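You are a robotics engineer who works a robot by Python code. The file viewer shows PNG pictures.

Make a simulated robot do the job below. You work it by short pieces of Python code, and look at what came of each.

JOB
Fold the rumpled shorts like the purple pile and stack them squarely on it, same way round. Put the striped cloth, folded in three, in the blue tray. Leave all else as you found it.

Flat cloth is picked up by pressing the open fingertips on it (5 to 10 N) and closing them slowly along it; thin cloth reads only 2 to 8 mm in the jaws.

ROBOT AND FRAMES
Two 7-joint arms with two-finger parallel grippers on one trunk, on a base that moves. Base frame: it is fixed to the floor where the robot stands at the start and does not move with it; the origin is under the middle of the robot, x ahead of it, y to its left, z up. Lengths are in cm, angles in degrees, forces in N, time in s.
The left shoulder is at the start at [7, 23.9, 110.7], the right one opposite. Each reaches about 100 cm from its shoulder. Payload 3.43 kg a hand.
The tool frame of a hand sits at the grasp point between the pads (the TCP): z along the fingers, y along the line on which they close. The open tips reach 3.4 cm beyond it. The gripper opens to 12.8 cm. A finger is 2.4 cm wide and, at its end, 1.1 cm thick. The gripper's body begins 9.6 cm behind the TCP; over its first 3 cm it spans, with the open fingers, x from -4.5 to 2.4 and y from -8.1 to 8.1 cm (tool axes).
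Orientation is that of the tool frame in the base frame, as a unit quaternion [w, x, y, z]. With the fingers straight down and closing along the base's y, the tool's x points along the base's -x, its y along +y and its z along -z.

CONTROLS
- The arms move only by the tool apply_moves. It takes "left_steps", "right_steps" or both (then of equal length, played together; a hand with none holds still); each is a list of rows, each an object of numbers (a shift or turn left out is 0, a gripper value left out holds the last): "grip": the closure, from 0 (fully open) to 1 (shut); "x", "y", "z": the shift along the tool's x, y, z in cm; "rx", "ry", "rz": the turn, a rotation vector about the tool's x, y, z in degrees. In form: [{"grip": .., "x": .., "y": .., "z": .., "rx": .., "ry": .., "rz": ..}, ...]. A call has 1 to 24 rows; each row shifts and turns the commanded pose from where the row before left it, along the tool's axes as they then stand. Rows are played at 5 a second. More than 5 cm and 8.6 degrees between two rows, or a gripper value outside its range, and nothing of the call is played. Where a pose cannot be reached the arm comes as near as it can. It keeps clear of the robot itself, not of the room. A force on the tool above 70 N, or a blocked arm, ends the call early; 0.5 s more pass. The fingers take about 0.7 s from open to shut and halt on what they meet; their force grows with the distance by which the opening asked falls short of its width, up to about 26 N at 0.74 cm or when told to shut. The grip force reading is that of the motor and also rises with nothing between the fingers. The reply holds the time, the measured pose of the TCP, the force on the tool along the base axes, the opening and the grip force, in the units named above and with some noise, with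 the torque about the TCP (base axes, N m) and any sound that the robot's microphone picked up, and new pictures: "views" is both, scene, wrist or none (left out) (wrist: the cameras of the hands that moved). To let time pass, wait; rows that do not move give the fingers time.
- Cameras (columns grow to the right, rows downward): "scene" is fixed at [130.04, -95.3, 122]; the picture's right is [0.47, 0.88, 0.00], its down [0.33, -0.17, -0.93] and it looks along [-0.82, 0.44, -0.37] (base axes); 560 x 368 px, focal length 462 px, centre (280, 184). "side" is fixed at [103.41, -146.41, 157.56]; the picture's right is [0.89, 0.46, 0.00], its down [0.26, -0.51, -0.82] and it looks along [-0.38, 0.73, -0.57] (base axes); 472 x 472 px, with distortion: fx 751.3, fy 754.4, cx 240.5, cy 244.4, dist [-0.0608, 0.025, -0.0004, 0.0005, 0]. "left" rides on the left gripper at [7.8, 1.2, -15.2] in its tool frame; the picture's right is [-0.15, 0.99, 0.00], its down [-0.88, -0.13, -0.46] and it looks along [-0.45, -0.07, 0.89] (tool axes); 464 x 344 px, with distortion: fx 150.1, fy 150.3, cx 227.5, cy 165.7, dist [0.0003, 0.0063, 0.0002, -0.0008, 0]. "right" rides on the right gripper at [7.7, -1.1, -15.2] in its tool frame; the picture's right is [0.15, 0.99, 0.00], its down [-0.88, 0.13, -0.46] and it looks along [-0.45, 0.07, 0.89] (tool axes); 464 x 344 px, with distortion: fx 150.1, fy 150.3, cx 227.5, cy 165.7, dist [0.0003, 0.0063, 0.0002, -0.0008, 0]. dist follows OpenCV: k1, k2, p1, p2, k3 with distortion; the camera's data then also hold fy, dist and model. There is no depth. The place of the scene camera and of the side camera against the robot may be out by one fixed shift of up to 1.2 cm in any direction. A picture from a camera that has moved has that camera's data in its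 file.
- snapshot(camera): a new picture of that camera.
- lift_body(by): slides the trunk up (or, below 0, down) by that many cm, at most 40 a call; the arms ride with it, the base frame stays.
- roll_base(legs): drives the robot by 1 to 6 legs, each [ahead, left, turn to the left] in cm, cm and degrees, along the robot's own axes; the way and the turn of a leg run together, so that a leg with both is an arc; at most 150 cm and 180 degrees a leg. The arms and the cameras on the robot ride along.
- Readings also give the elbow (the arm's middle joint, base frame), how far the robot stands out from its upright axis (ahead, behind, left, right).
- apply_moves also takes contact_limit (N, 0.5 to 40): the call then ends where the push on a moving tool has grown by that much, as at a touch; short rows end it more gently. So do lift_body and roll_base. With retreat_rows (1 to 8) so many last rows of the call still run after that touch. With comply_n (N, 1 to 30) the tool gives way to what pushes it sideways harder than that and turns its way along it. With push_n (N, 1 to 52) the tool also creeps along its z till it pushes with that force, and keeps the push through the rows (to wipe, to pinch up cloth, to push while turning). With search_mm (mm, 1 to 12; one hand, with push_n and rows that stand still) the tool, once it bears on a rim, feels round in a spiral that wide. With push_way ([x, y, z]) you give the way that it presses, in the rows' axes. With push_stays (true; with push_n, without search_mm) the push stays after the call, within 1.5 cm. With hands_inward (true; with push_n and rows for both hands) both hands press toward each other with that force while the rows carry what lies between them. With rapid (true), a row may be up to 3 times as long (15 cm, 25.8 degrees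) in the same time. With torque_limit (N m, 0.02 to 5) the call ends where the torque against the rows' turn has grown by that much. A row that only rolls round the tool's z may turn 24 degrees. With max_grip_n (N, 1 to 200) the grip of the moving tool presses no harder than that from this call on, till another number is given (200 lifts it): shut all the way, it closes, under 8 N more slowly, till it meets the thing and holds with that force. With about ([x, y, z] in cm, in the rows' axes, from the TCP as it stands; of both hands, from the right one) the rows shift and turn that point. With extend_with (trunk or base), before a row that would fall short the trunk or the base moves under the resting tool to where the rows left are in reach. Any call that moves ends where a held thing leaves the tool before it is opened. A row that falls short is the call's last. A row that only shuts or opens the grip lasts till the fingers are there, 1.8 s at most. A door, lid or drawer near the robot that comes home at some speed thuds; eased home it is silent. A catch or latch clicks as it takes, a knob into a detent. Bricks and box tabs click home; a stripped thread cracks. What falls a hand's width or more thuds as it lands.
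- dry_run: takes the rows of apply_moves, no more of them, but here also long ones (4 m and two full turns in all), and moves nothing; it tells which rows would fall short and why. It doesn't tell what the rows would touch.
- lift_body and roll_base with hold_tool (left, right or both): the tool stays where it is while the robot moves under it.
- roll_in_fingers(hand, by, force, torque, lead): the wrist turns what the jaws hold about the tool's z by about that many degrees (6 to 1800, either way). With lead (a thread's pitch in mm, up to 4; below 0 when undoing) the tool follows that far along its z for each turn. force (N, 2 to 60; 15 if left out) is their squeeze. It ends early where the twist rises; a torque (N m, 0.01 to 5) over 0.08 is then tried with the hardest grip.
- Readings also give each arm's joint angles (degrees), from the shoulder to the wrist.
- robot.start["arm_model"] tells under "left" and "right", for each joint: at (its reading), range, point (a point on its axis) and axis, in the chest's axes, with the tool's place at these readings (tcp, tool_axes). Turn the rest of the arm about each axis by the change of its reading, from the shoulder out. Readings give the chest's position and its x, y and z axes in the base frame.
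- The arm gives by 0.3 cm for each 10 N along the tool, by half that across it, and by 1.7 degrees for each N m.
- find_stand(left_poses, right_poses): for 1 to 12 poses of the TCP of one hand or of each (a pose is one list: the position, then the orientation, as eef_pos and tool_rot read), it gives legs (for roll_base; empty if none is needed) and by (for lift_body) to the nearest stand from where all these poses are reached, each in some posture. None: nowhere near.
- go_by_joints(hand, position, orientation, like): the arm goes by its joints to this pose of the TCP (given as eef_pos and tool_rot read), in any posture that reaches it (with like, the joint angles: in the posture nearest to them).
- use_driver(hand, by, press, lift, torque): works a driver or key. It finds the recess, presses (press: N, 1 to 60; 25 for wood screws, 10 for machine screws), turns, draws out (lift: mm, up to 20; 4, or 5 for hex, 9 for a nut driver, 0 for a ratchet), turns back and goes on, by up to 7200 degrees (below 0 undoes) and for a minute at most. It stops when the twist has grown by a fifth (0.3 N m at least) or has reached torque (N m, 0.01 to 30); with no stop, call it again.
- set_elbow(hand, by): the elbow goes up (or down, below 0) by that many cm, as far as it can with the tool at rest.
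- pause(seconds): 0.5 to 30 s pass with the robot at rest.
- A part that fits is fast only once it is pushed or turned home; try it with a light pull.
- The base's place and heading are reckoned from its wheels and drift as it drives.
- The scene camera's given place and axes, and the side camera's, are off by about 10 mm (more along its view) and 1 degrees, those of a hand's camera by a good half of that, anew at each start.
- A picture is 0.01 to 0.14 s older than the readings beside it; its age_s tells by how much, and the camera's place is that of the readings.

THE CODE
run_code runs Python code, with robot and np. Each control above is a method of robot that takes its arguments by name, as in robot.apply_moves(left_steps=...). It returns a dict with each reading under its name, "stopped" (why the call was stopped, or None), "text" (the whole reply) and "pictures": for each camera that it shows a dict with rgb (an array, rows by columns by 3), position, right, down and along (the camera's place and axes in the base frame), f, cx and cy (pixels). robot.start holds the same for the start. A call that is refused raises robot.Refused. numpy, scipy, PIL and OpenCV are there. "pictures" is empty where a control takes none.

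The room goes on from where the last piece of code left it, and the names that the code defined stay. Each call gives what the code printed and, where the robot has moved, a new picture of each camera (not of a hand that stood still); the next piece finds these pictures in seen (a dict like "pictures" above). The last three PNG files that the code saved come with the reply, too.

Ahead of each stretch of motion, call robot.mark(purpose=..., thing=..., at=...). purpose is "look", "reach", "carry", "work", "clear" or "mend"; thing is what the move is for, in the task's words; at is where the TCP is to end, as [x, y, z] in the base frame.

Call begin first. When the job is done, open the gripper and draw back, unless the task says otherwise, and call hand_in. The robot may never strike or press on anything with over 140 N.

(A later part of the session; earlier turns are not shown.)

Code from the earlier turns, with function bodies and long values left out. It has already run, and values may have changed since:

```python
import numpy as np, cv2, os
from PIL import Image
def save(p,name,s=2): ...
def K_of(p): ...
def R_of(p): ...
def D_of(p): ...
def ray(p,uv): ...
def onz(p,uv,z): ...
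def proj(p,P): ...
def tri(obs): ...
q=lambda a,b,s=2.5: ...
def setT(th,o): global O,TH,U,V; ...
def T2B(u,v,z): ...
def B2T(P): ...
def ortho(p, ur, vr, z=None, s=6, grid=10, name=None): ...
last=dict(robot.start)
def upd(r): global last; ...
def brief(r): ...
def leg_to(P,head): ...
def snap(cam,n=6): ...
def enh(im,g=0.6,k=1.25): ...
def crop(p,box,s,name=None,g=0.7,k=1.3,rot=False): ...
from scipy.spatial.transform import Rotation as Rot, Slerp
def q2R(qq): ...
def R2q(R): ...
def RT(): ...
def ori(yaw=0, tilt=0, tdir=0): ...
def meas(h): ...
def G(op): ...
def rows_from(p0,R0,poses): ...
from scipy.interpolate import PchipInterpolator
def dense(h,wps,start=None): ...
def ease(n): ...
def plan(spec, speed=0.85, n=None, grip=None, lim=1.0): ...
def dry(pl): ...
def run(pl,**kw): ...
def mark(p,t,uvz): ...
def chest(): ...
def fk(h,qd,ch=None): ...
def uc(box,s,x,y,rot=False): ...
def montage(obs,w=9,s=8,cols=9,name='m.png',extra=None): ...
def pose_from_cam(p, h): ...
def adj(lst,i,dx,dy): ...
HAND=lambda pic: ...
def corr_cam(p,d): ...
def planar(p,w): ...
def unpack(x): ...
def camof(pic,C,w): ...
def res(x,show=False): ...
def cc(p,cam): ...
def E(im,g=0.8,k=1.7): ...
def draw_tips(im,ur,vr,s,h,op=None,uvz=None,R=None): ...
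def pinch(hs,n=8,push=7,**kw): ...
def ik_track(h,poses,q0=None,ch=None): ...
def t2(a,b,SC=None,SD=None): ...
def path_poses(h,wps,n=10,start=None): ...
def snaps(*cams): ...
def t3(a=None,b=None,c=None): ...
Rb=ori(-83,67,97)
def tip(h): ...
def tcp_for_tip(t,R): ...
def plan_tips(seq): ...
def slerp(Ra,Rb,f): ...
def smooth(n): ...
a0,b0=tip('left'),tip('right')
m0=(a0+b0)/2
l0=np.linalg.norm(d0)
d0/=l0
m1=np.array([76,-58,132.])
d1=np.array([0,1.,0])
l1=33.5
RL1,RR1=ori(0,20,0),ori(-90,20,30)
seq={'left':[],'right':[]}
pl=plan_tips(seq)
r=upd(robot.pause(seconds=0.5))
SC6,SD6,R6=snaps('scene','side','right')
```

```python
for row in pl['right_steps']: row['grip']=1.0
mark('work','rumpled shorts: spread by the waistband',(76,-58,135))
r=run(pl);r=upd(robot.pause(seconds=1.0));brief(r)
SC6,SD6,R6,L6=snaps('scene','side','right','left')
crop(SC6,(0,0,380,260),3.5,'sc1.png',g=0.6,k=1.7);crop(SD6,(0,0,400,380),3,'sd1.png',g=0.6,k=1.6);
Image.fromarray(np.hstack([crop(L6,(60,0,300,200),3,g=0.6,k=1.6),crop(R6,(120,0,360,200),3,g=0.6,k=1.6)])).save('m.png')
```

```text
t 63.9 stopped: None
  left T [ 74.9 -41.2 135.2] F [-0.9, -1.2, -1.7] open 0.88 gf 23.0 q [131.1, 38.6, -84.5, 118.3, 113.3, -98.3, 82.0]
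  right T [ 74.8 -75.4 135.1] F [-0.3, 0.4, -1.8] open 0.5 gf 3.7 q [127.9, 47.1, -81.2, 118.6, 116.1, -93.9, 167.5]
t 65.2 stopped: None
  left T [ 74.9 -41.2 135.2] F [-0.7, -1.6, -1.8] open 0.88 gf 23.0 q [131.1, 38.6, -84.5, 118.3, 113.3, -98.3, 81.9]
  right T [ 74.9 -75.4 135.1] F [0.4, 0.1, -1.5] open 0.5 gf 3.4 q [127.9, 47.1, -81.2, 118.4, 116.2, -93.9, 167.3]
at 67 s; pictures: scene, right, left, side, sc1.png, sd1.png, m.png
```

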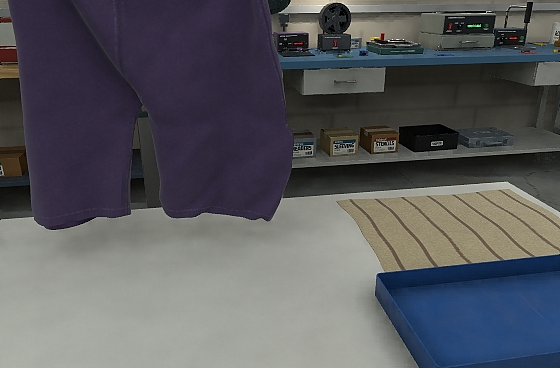

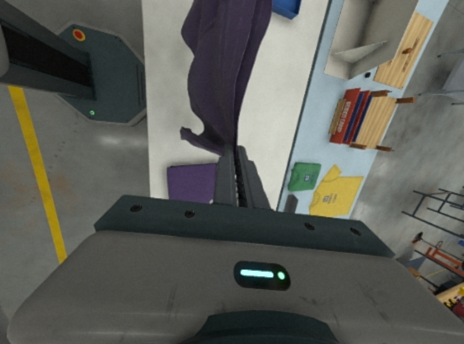

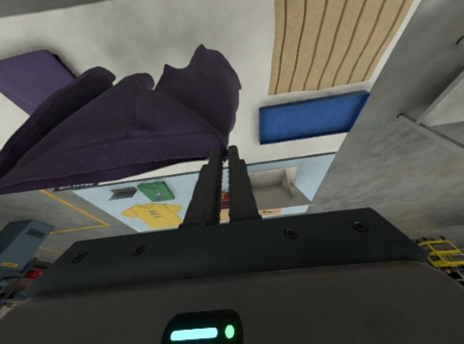

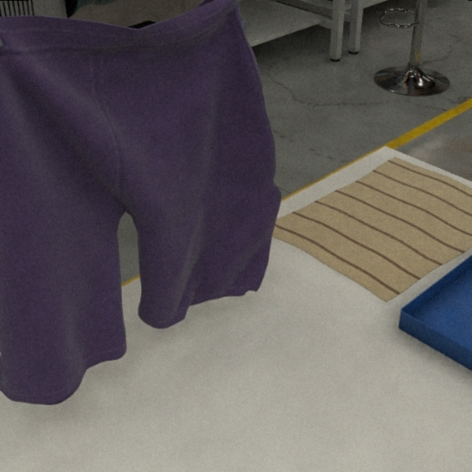

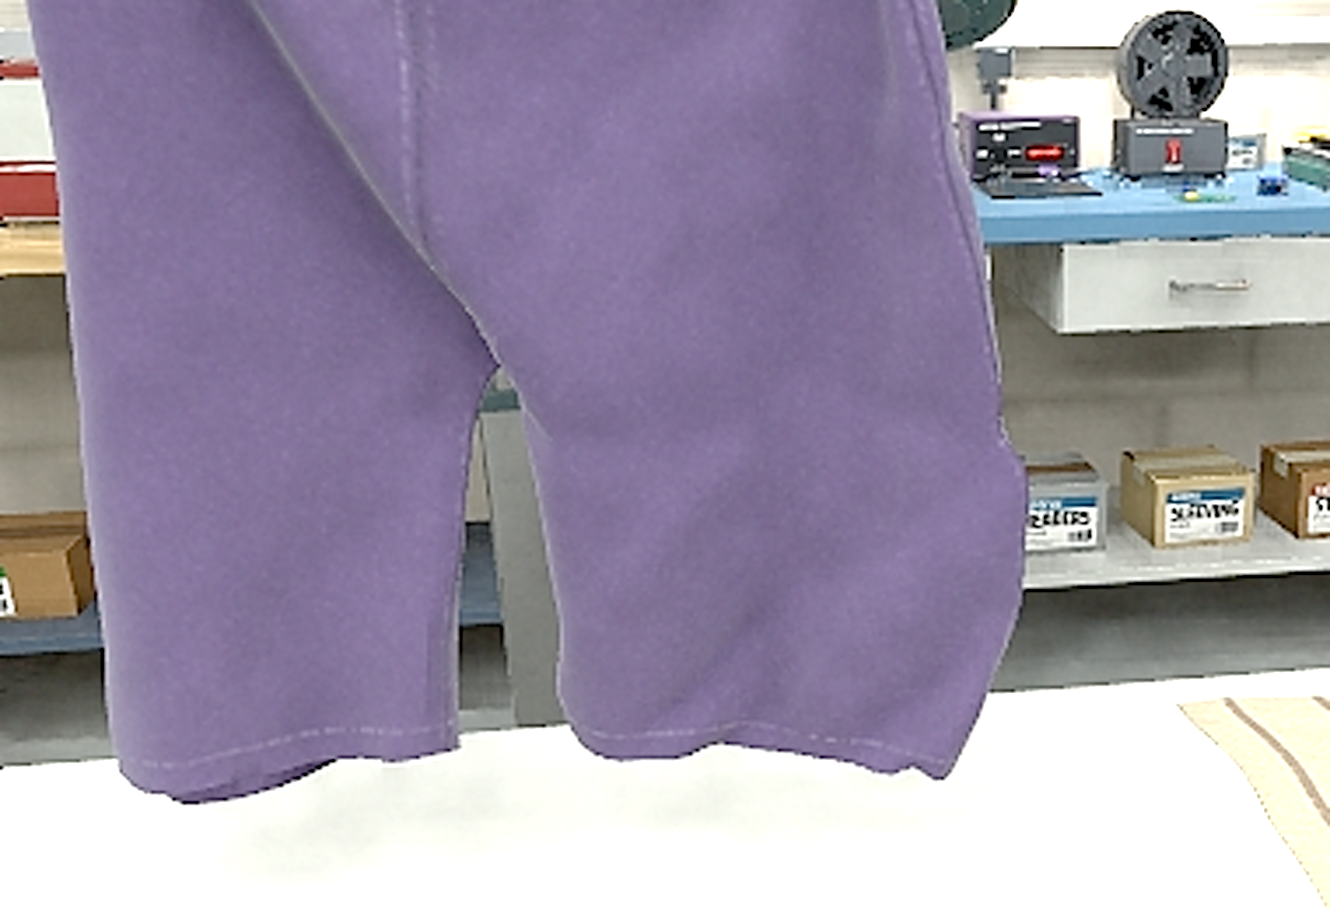

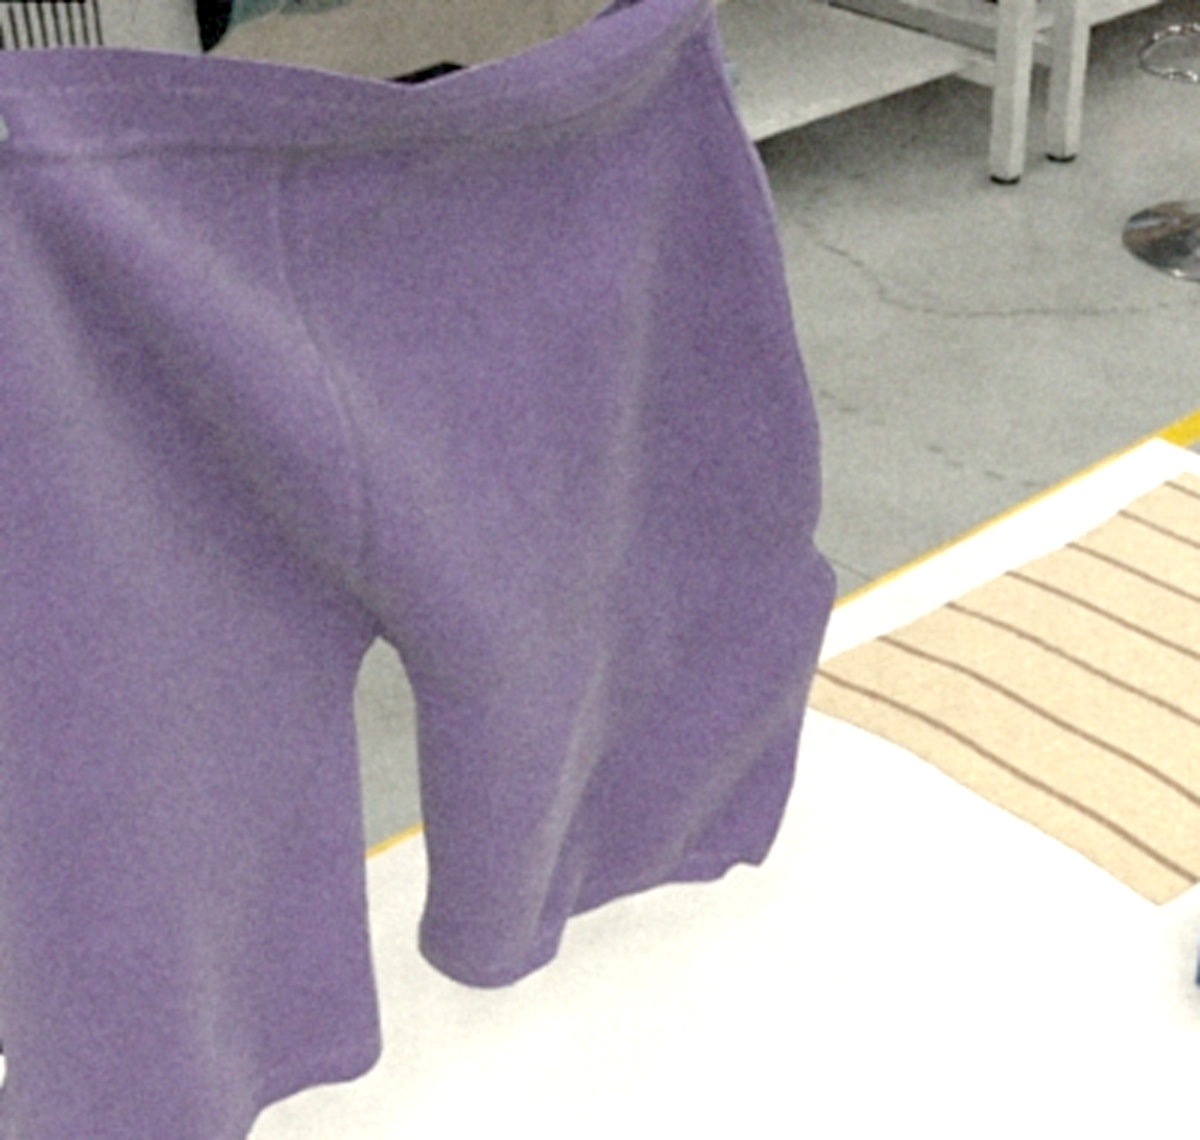

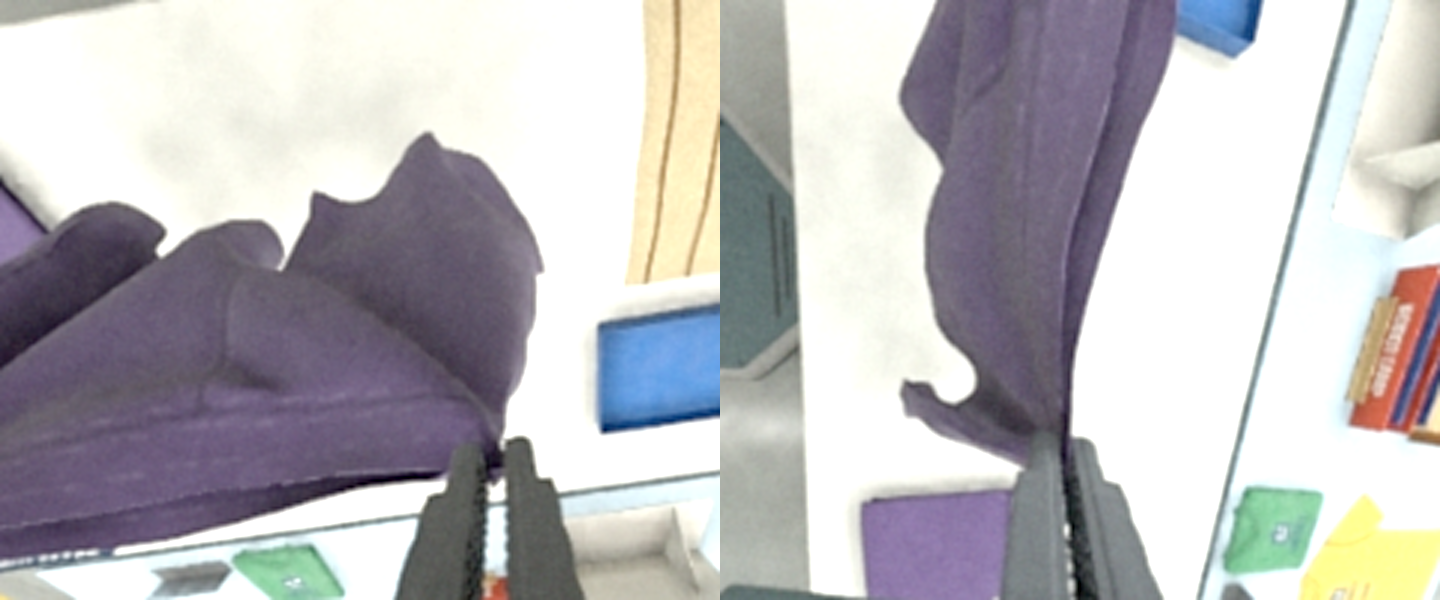

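```python
SC6,SD6,R6,L6=snaps('scene','side','right','left')
X,e=tri([(cc(SC6,'scene'),(131,213.5)),(cc(SD6,'side'),(125,355))]);print(B2T(X),e)
X,e=tri([(cc(SC6,'scene'),(270,221)),(cc(SD6,'side'),(256,289))]);print(B2T(X),e)
X,e=tri([(cc(SC6,'scene'),(143,104)),(cc(SD6,'side'),(127,211))]);print('crotch',B2T(X),e)
ims=[E(ortho(cc(p,c),(50,100),(-95,-20),z=86,s=9,grid=5)) for p,c in((L6,'left'),(R6,'right'),(SD6,'side'),(SC6,'scene'))]
Image.fromarray(np.vstack([np.hstack(ims[:2]),np.hstack(ims[2:])])).save('map.png')
```

```text
[ 78.50575674 -64.49986143  87.23269549] [array([-2.5,  4.1]), array([ 0.8, -6. ])]
[ 79.36341995 -39.75368197  84.66639496] [array([ 0., -0.]), array([-0.,  0.])]
crotch [ 75.59815906 -60.10150401 106.36776008] [array([ 0.1, -0.1]), array([-0. ,  0.2])]
at 68 s; pictures: map.png
```

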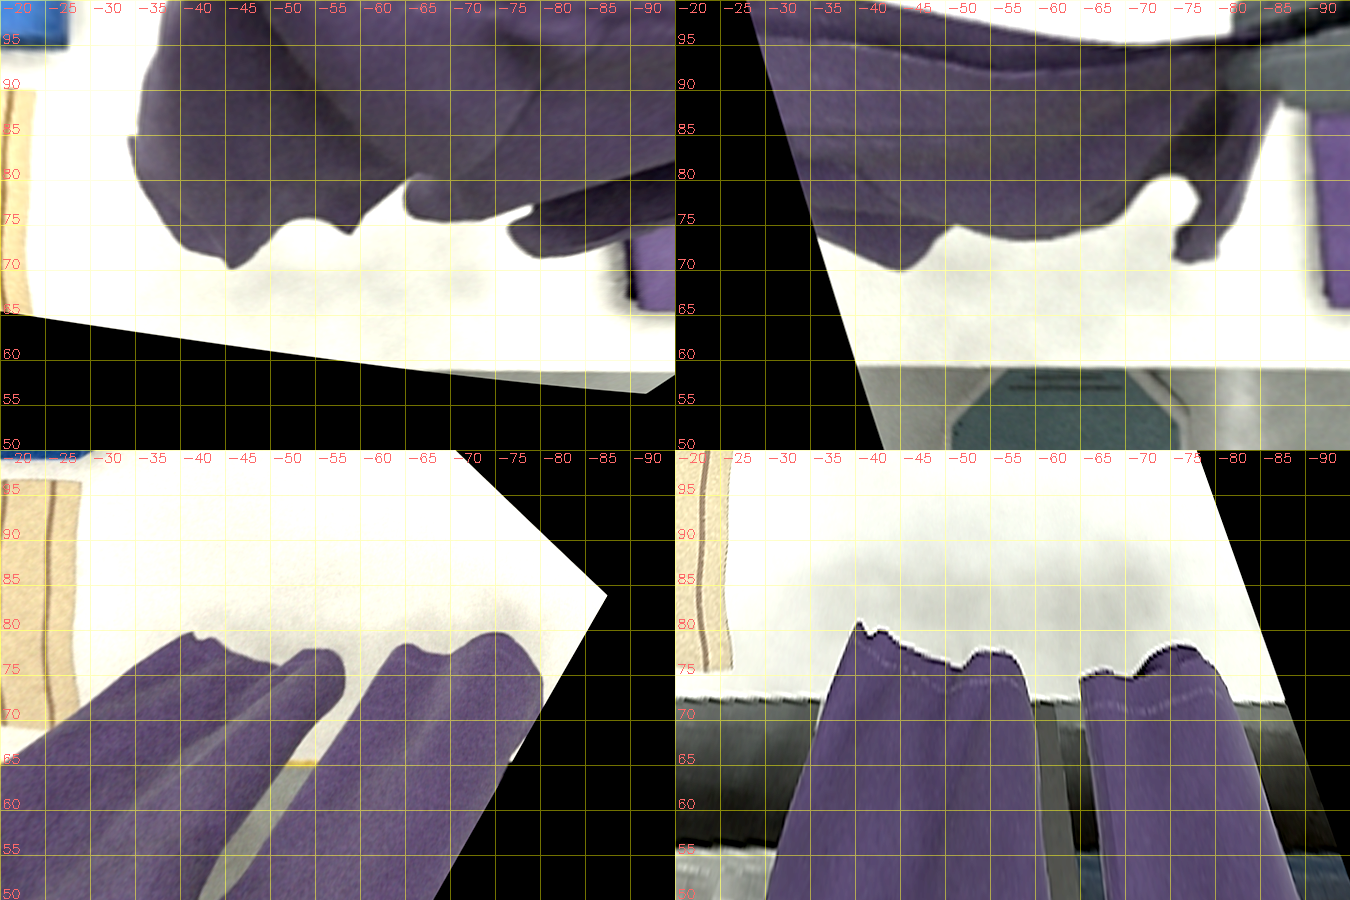

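```python
def chest_at(du=0,dv=0,dz=0):
    c,C=chest();return c+du*U+dv*V+np.array([0,0,dz]),C
def tipwp(t,R): return (tuple(tcp_for_tip(t,R)),R)
def check(wp,ch=None,shift=(0,0,0),q0=None):
    out={}
    for h in wp:
        p,R=meas(h);st=(p+T2B(*shift),R)
        o=ik_track(h,path_poses(h,wp[h],12,start=st),ch=ch,q0=(q0 or {}).get(h));qs=np.array([x[0] for x in o])
        print(h,'end',qs[-1].round(),'min',qs.min(0).round(),'max',qs.max(0).round(),'err',round(max(x[1] for x in o),1));out[h]=qs[-1]
    return out
def dragwp():
    wp={'left':[],'right':[]}
    for (u,z,t) in [(52.5,118,12),(57,100,5),(66,88.5,0),(77,85.5,0)]:
        wp['left'].append(tipwp((u+0.8,-40.1,z),ori(0,t,0)));wp['right'].append(tipwp((u,-75.3,z),ori(-82,t,10)))
    return wp
check(dragwp(),chest_at(-24),(-24,0,0))
```

```text
left end [ 77.  22. -86.  64.  79. -84.  42.] min [ 77.  22. -92.  64.  79. -96.  42.] max [126.  41. -85. 125. 111. -84.  84.] err 0.0
right end [ 76.  25. -85.  67.  79. -85. 124.] min [ 76.  25. -91.  67.  79. -93. 124.] max [123.  47. -83. 128. 113. -84. 166.] err 0.0
at 68 s; pictures: none, as the robot has not moved
```

```python
mark('work','rumpled shorts: draw them flat over the table edge',(77,-58,89))
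r=upd(robot.roll_base(legs=[[-25,0,0]]));brief(r);print(r['robot x, y, heading'])
r=upd(robot.pause(seconds=0.8))
SC6,SD6,R6,L6=snaps('scene','side','right','left')
ims=[E(ortho(cc(p,c),(30,80),(-95,-20),z=83,s=9,grid=5)) for p,c in((L6,'left'),(R6,'right'))]
Image.fromarray(np.hstack(ims)).save('map.png')
```

```text
t 70.3 stopped: None
  left T [ 50.2 -41.6 135.1] F [-0.4, -1.5, -1.7] open 0.88 gf 23.1 q [131.1, 38.6, -84.5, 118.3, 113.3, -98.3, 81.9]
  right T [ 49.9 -75.8 135. ] F [-0.6, 0.3, -1.8] open 0.5 gf 3.4 q [127.8, 47.0, -81.2, 118.4, 116.2, -93.9, 167.3]
[-14.71, -54.79, -18.6]
at 74 s; pictures: scene, right, left, side, map.png
```

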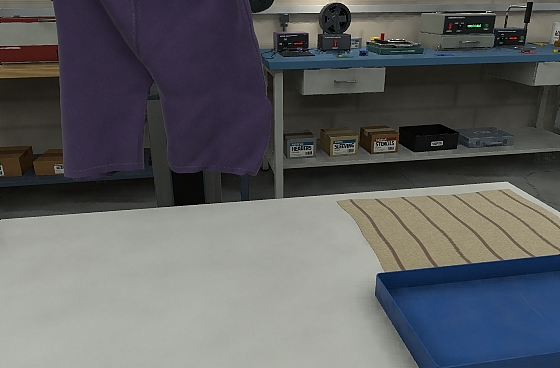

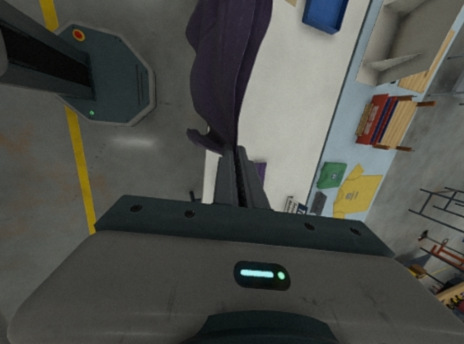

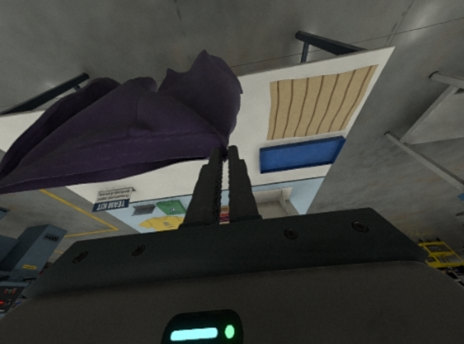

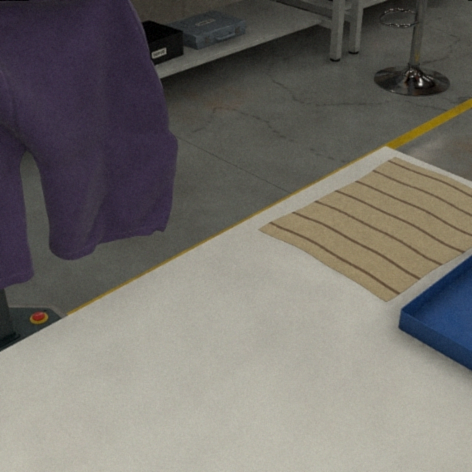

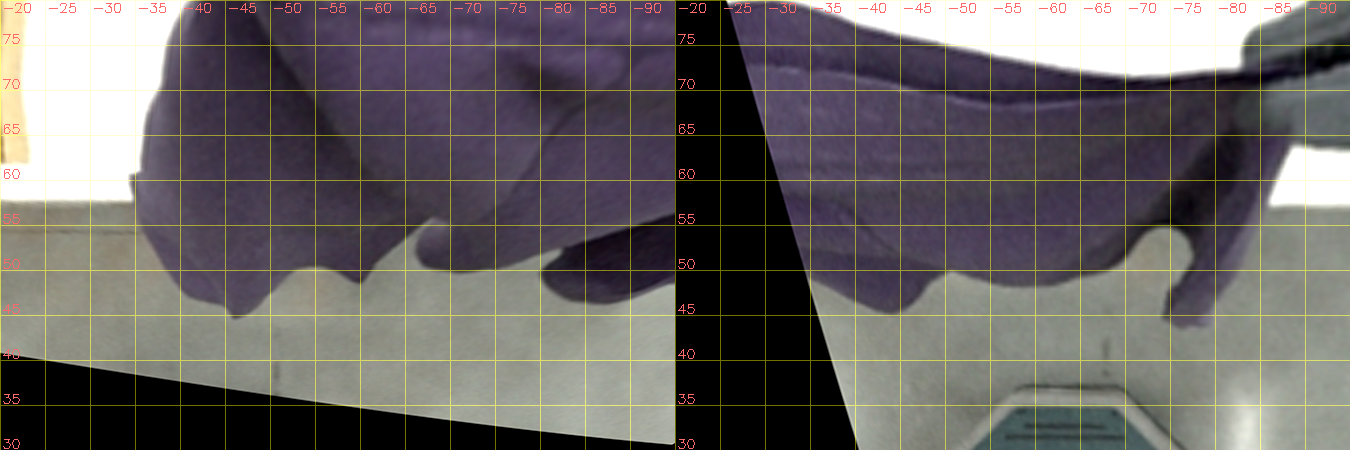

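```python
def sync(path,n,easef=None):
    # path: list of {hand:(tip,R)}; first point is the present state; common parameter
    hs=list(path[0]);P={h:np.array([tip(h)]+[np.array(w[h][0],float) for w in path]) for h in hs};Rs={h:[meas(h)[1]]+[w[h][1] for w in path] for h in hs}
    L=[max(max(np.linalg.norm(P[h][i+1]-P[h][i]),np.degrees((Rs[h][i].inv()*Rs[h][i+1]).magnitude())*5/8.6) for h in hs) for i in range(len(path))]
    s=np.concatenate([[0],np.cumsum(L)]);fr=(easef or ease)(n);seq={}
    for h in hs:
        fp=PchipInterpolator(s,P[h]);fR=Slerp(s,Rot.concatenate(Rs[h]))
        ops=[last[h+'_opening']]+[w[h][2] if len(w[h])>2 else None for w in path]
        use=any(o is not None for o in ops[1:])
        for i in range(1,len(ops)):
            if ops[i] is None: ops[i]=ops[i-1]
        seq[h]=[(fp(t),fR(t),float(np.interp(t,s,ops)) if use else None) for t in np.clip(fr*s[-1],0,s[-1])]
    return plan_tips(seq)
path=[{'left':((u+0.8,-40.2,z),ori(0,t,0)),'right':((u,-75.4,z),ori(-82,t,10))} for (u,z,t) in [(51.5,118,12),(56,100,5),(65,88.5,0),(76,85.5,0)]]
pl=sync(path,22);d=dry(pl)
if 'every row' in d['text']: r=run(pl)
SC6,SD6,R6,L6=snaps('scene','side','right','left')
```

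```text
{'left_steps': (np.float64(3.06), np.float64(1.62)), 'right_steps': (np.float64(3.06), np.float64(2.63))}
dry 22 rows: every row is in reach
t 82.5 stopped: None
  left T [ 76.8 -40.2  88.9] F [-1.3, -0.3, -0.5] open 0.89 gf 23.1 q [85.0, 22.8, -102.2, 66.4, 91.5, -75.1, 44.3]
  right T [ 76.  -75.3  89. ] F [-1.1, 1.1, -0.1] open 0.52 gf 3.6 q [85.0, 24.0, -101.9, 68.4, 90.6, -75.4, 126.5]
at 84 s; pictures: scene, right, left, side
```

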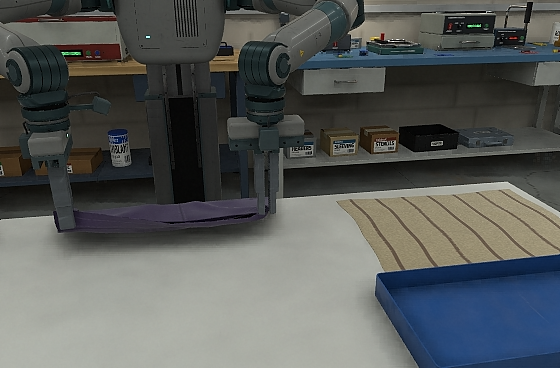

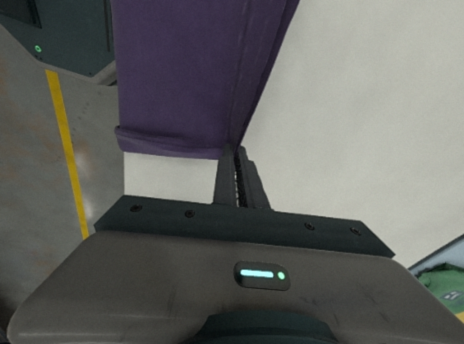

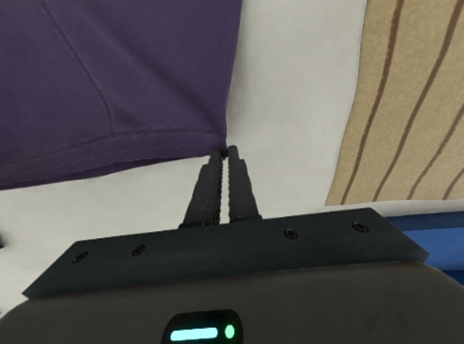

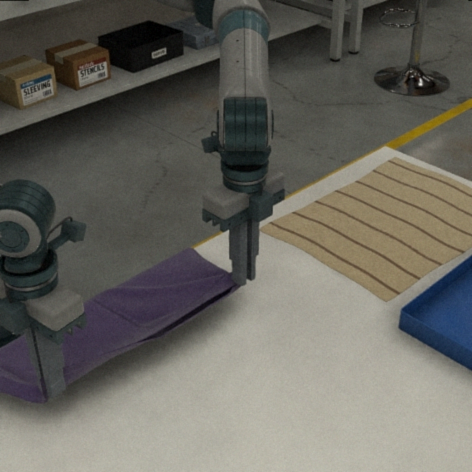

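```python
SD6,R6,L6=snap('side',4),snap('right',4),snap('left',4)
crop(R6,(90,0,310,190),6,'r2.png',g=0.6,k=1.7);crop(SD6,(0,230,270,420),5,'sd1.png',g=0.6,k=1.7)
ims=[E(ortho(cc(p,c),(50,85),(-95,-20),z=81,s=14,grid=5)) for p,c in((L6,'left'),(R6,'right'))]
Image.fromarray(np.vstack(ims)).save('map.png')
```

```text
at 84 s; pictures: r2.png, sd1.png, map.png
```

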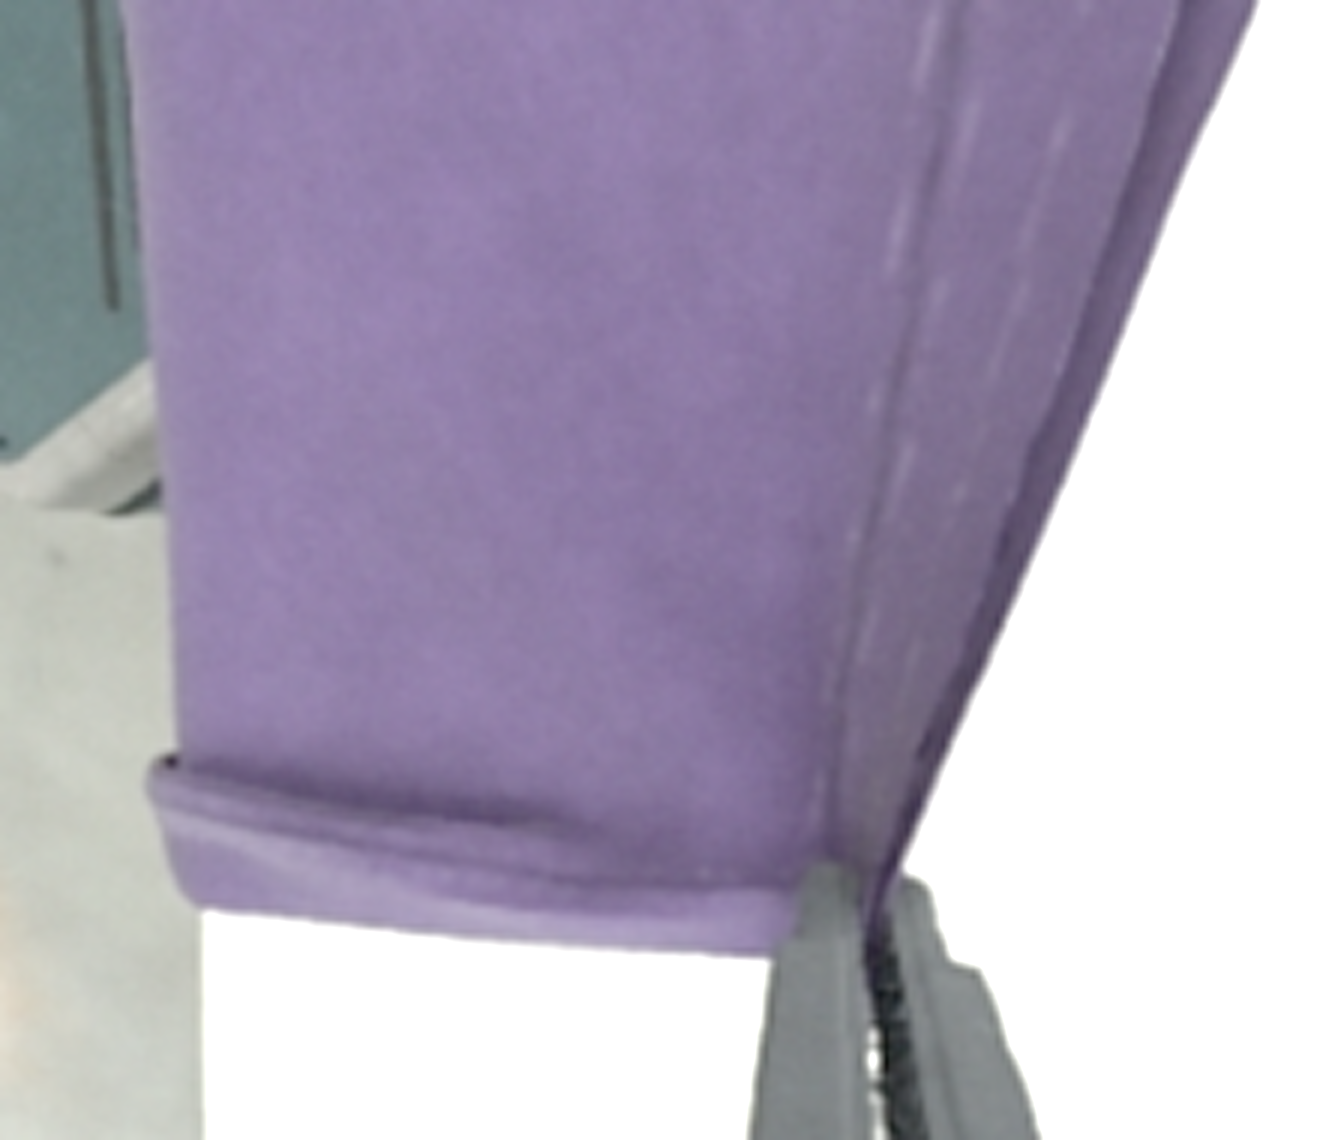

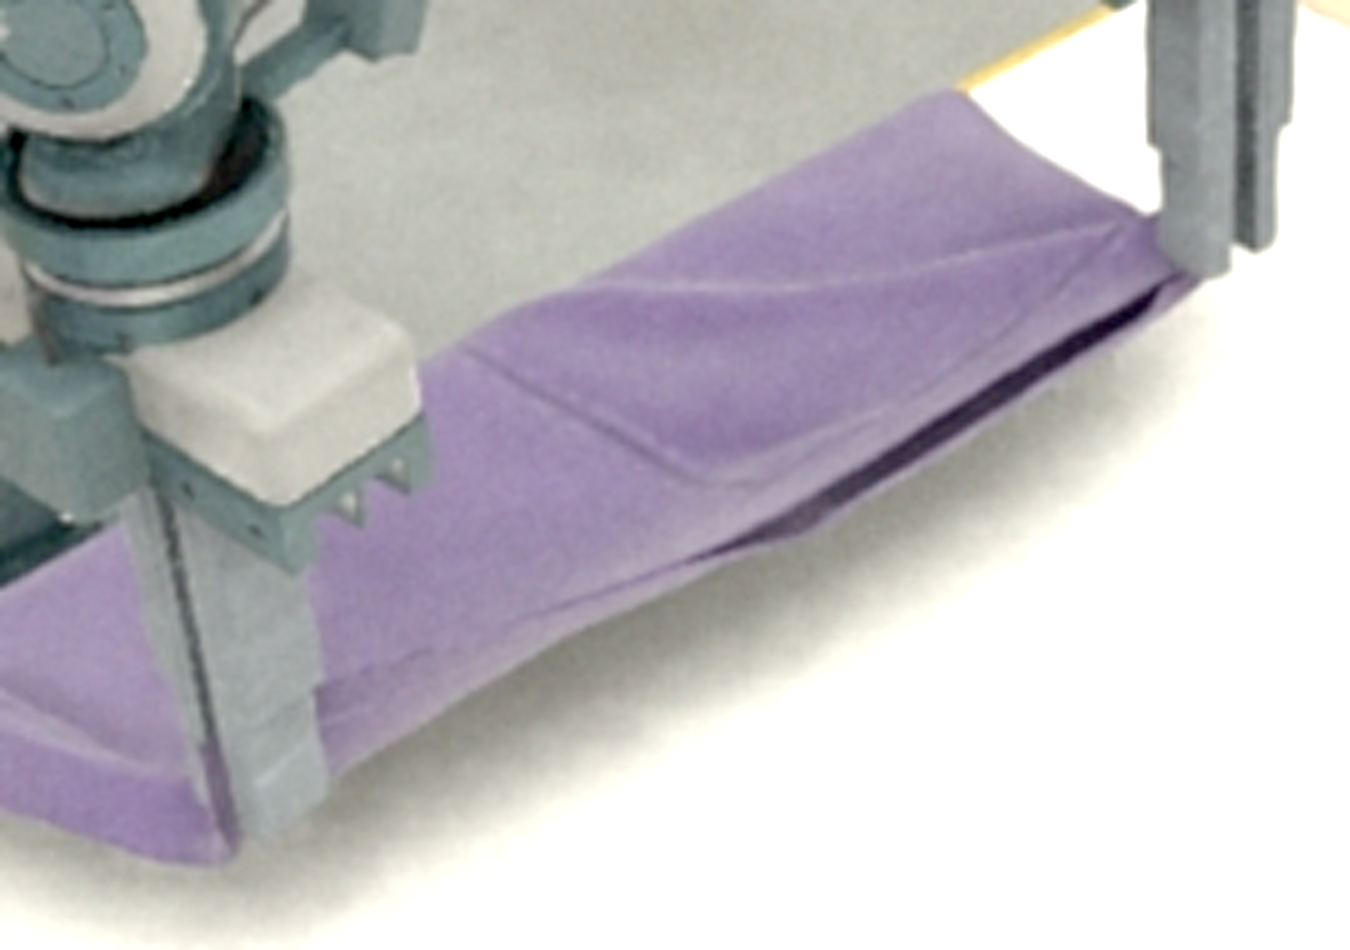

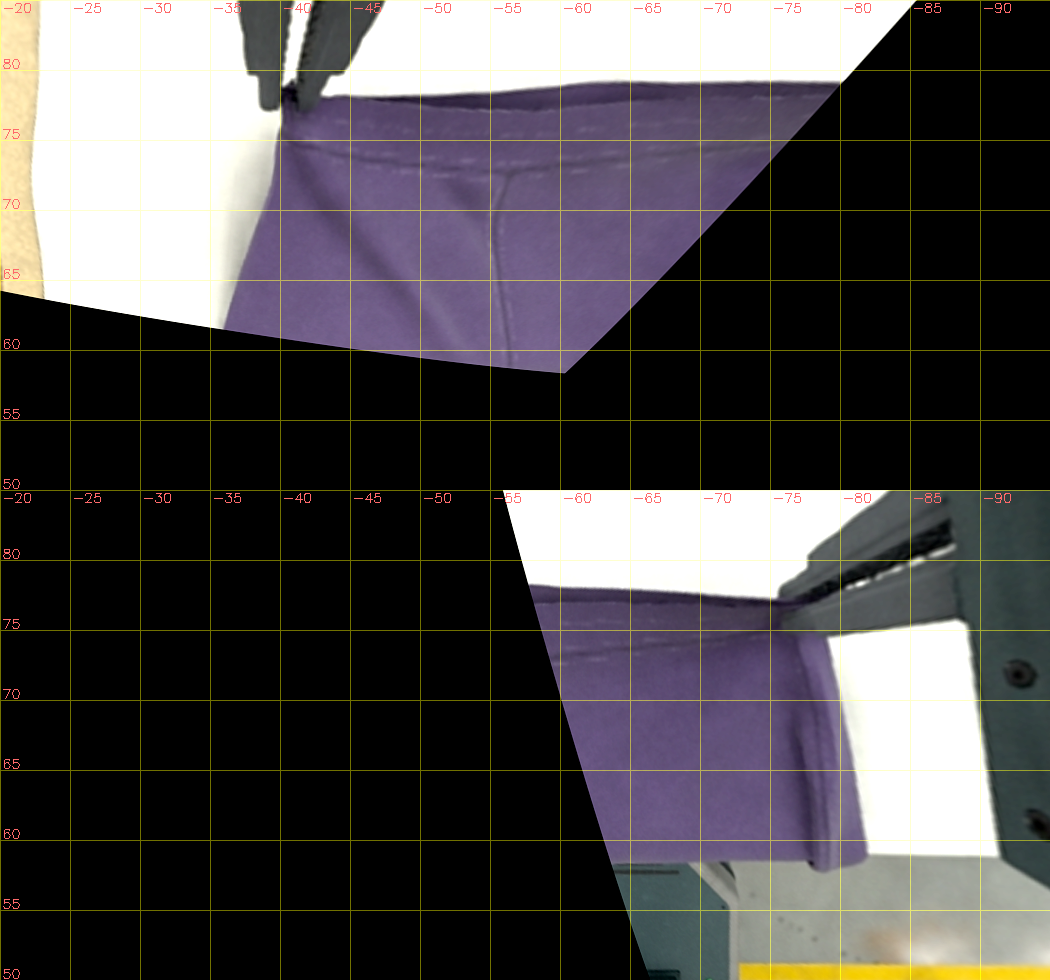

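```python
print(B2T([*last['robot x, y, heading'][:2],0]))
mark('work','rumpled shorts: draw them flat onto the table',(108,-58,89))
leg=leg_to(T2B(35.5,-56.7,0),-18.2);print(leg)
r=upd(robot.roll_base(legs=[leg]));brief(r);print(r['robot x, y, heading'],B2T([*last['robot x, y, heading'][:2],0]))
SC7,SD7,R7,L7=snap('scene',3),snap('side',3),snap('right',3),snap('left',3)
ims=[E(ortho(cc(p,c),(52,118),(-98,-18),z=80.5,s=8,grid=5)) for p,c in((L7,'left'),(R7,'right'),(SD7,'side'),(SC7,'scene'))]
Image.fromarray(np.vstack([np.hstack(ims[:2]),np.hstack(ims[2:])])).save('map.png')
```

```text
[  3.14824103 -56.64029201   0.        ]
[32.35183599344911, 0.05322119024870523, 0.40000000000000213]
t 87.3 stopped: None
  left T [109.  -40.3  88.8] F [-0.4, -0.3, -0.6] open 0.89 gf 23.4 q [85.0, 22.8, -102.2, 66.3, 91.5, -75.0, 44.3]
  right T [108.2 -75.5  88.8] F [-0.1, 0.2, 0.4] open 0.5 gf 4.1 q [84.9, 24.0, -101.8, 68.2, 90.5, -75.3, 126.3]
[15.34, -65.41, -18.8] [ 35.00239829 -57.34645424   0.        ]
at 88 s; pictures: scene, right, left, side, map.png
```

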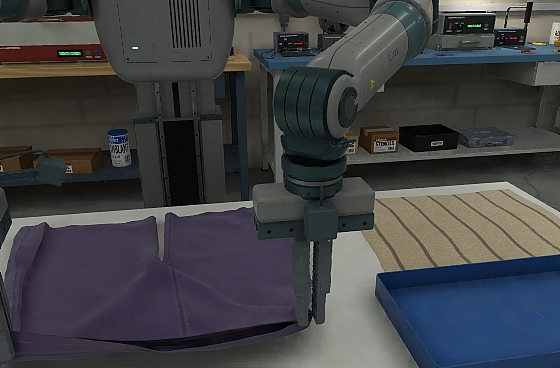

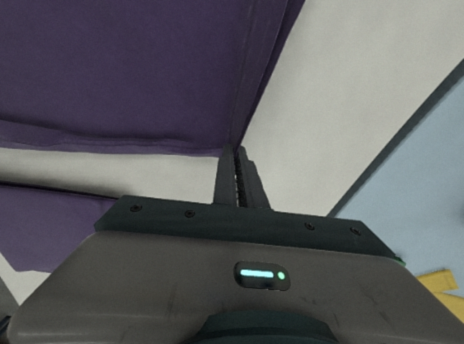

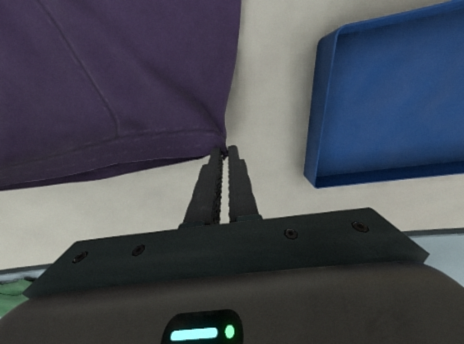

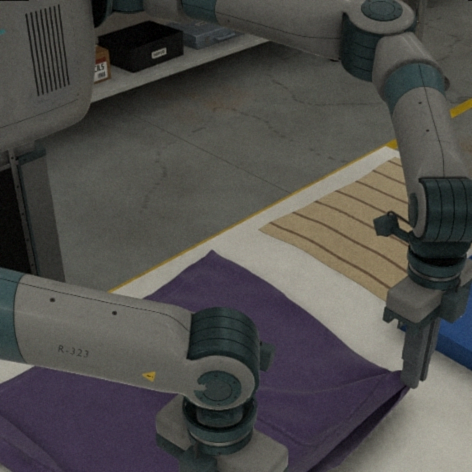

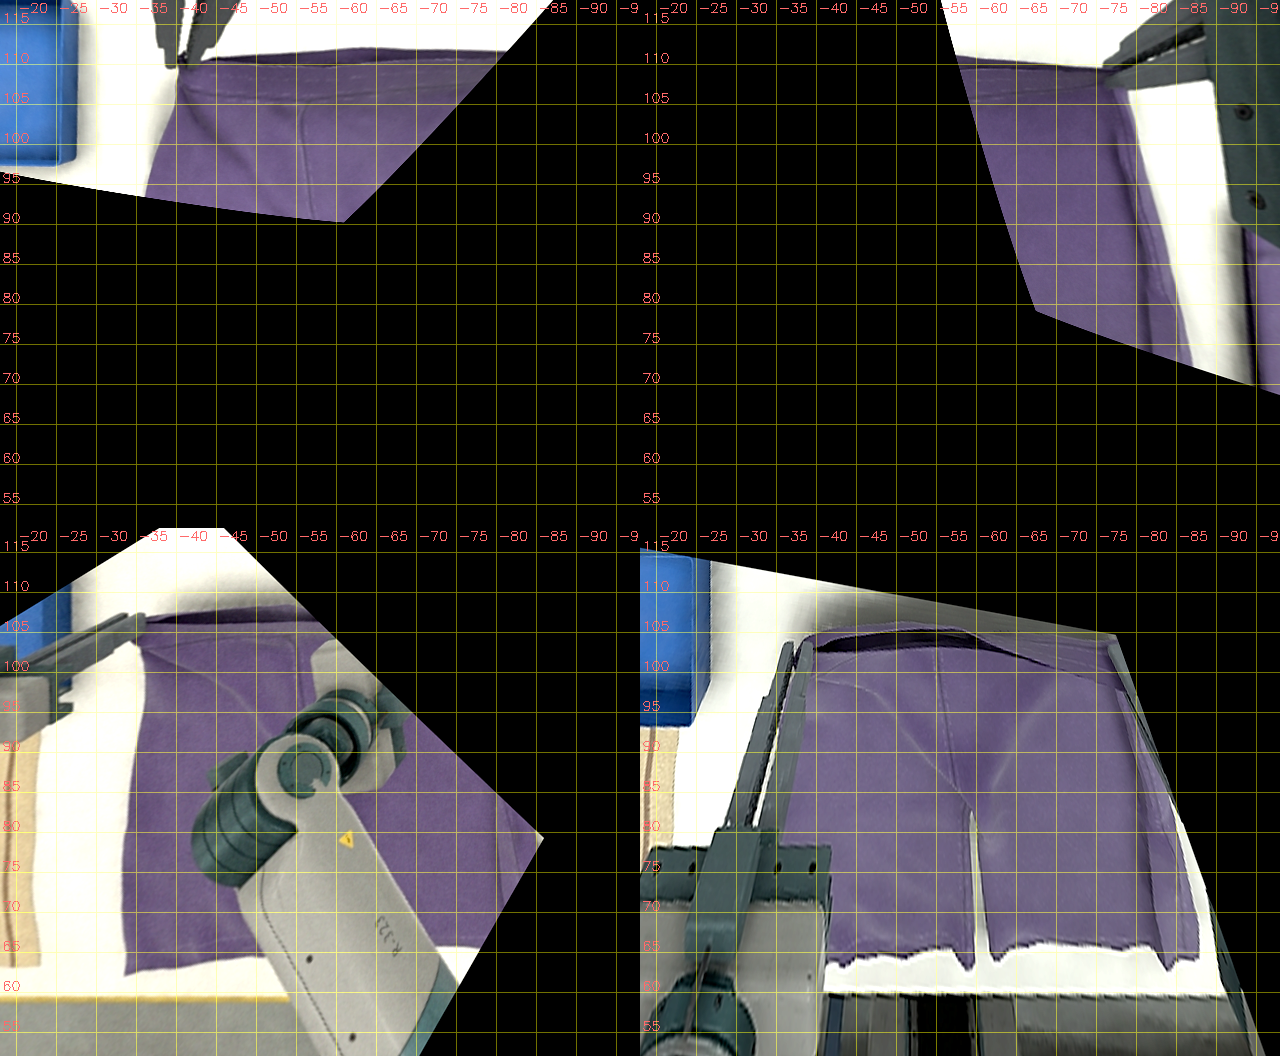

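```python
print(tip('left'),tip('right'))
mark('work','rumpled shorts: lay the waistband down',(109.5,-58,84.4))
pl=sync([{'left':((110.6,-40.2,81.2),ori(0)),'right':((109.2,-75.6,81.0),ori(-85,8,180))}],5);d=dry(pl)
r=run(pl)
mark('clear','rumpled shorts',(100,-80,100))
pl=sync([{'right':((110.2,-75.6,81.3),ori(-85,6,180),3.5)},{'right':((112,-75.6,83.5),ori(-85,0,180),5)},{'right':((108,-77,92),ori(-70),5)}],8);d=dry(pl)
r=run(pl)
mark('reach','flap at the right hem of the shorts',(76,-82,101))
pl=sync([{'right':((92,-80,98),ori(-35),5)},{'right':((77,-82,98),ori(0),6)}],11);d=dry(pl)
r=run(pl)
SC7,SD7,R7,L7=snap('scene',4),snap('side',4),snap('right',4),snap('left',4)
ims=[E(ortho(cc(p,c),(52,118),(-98,-18),z=80.5,s=8,grid=5)) for p,c in((L7,'left'),(R7,'right'),(SD7,'side'),(SC7,'scene'))]
Image.fromarray(np.vstack([np.hstack(ims[:2]),np.hstack(ims[2:])])).save('map.png')
crop(SC7,(0,190,340,368),4,'sc1.png',g=0.6,k=1.7);crop(R7,(110,0,464,200),4,'r2.png',g=0.7,k=1.7,rot=True);
```

```text
[108.95043582 -40.29124224  85.44003397] [108.21376395 -75.5447754   85.43000681]
{'left_steps': (np.float64(1.14), np.float64(0.07)), 'right_steps': (np.float64(1.18), np.float64(2.12))}
dry 5 rows: every row is in reach
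t 89.2 stopped: None
  left T [110.5 -40.2  84.7] F [-0.6, -0.1, 0.5] open 0.89 gf 23.2 q [81.0, 19.5, -101.6, 57.9, 90.5, -72.9, 39.6]
  right T [109.6 -75.6  84.5] F [1.6, 1.0, 0.9] open 0.5 gf 4.2 q [79.8, 16.1, -100.2, 48.3, 95.2, -80.1, 116.8]
{'right_steps': (np.float64(2.55), np.float64(3.44))}
dry 8 rows: every row is in reach
t 91.6 stopped: None
  left T [110.6 -40.2  84.7] F [-0.9, 0.1, 0.5] open 0.89 gf 22.7 q [80.9, 19.4, -101.6, 57.6, 90.5, -72.9, 39.4]
  right T [108.2 -77.   95.3] F [0.4, 0.0, 0.7] open 5.02 gf 0.1 q [89.3, 26.7, -99.4, 71.1, 92.6, -80.6, 113.9]
{'right_steps': (np.float64(3.79), np.float64(7.0))}
dry 11 rows: every row is in reach
t 95.3 stopped: None
  left T [110.6 -40.3  84.7] F [-0.8, 0.3, -0.5] open 0.89 gf 22.8 q [80.8, 19.3, -101.6, 57.2, 90.5, -72.9, 39.2]
  right T [ 77.  -82.1 101.4] F [0.6, 0.4, 0.4] open 6.02 gf 0.0 q [97.3, 55.5, -100.2, 137.9, 89.6, -83.9, 81.9]
at 95 s; pictures: scene, right, left, side, map.png, sc1.png, r2.png
```

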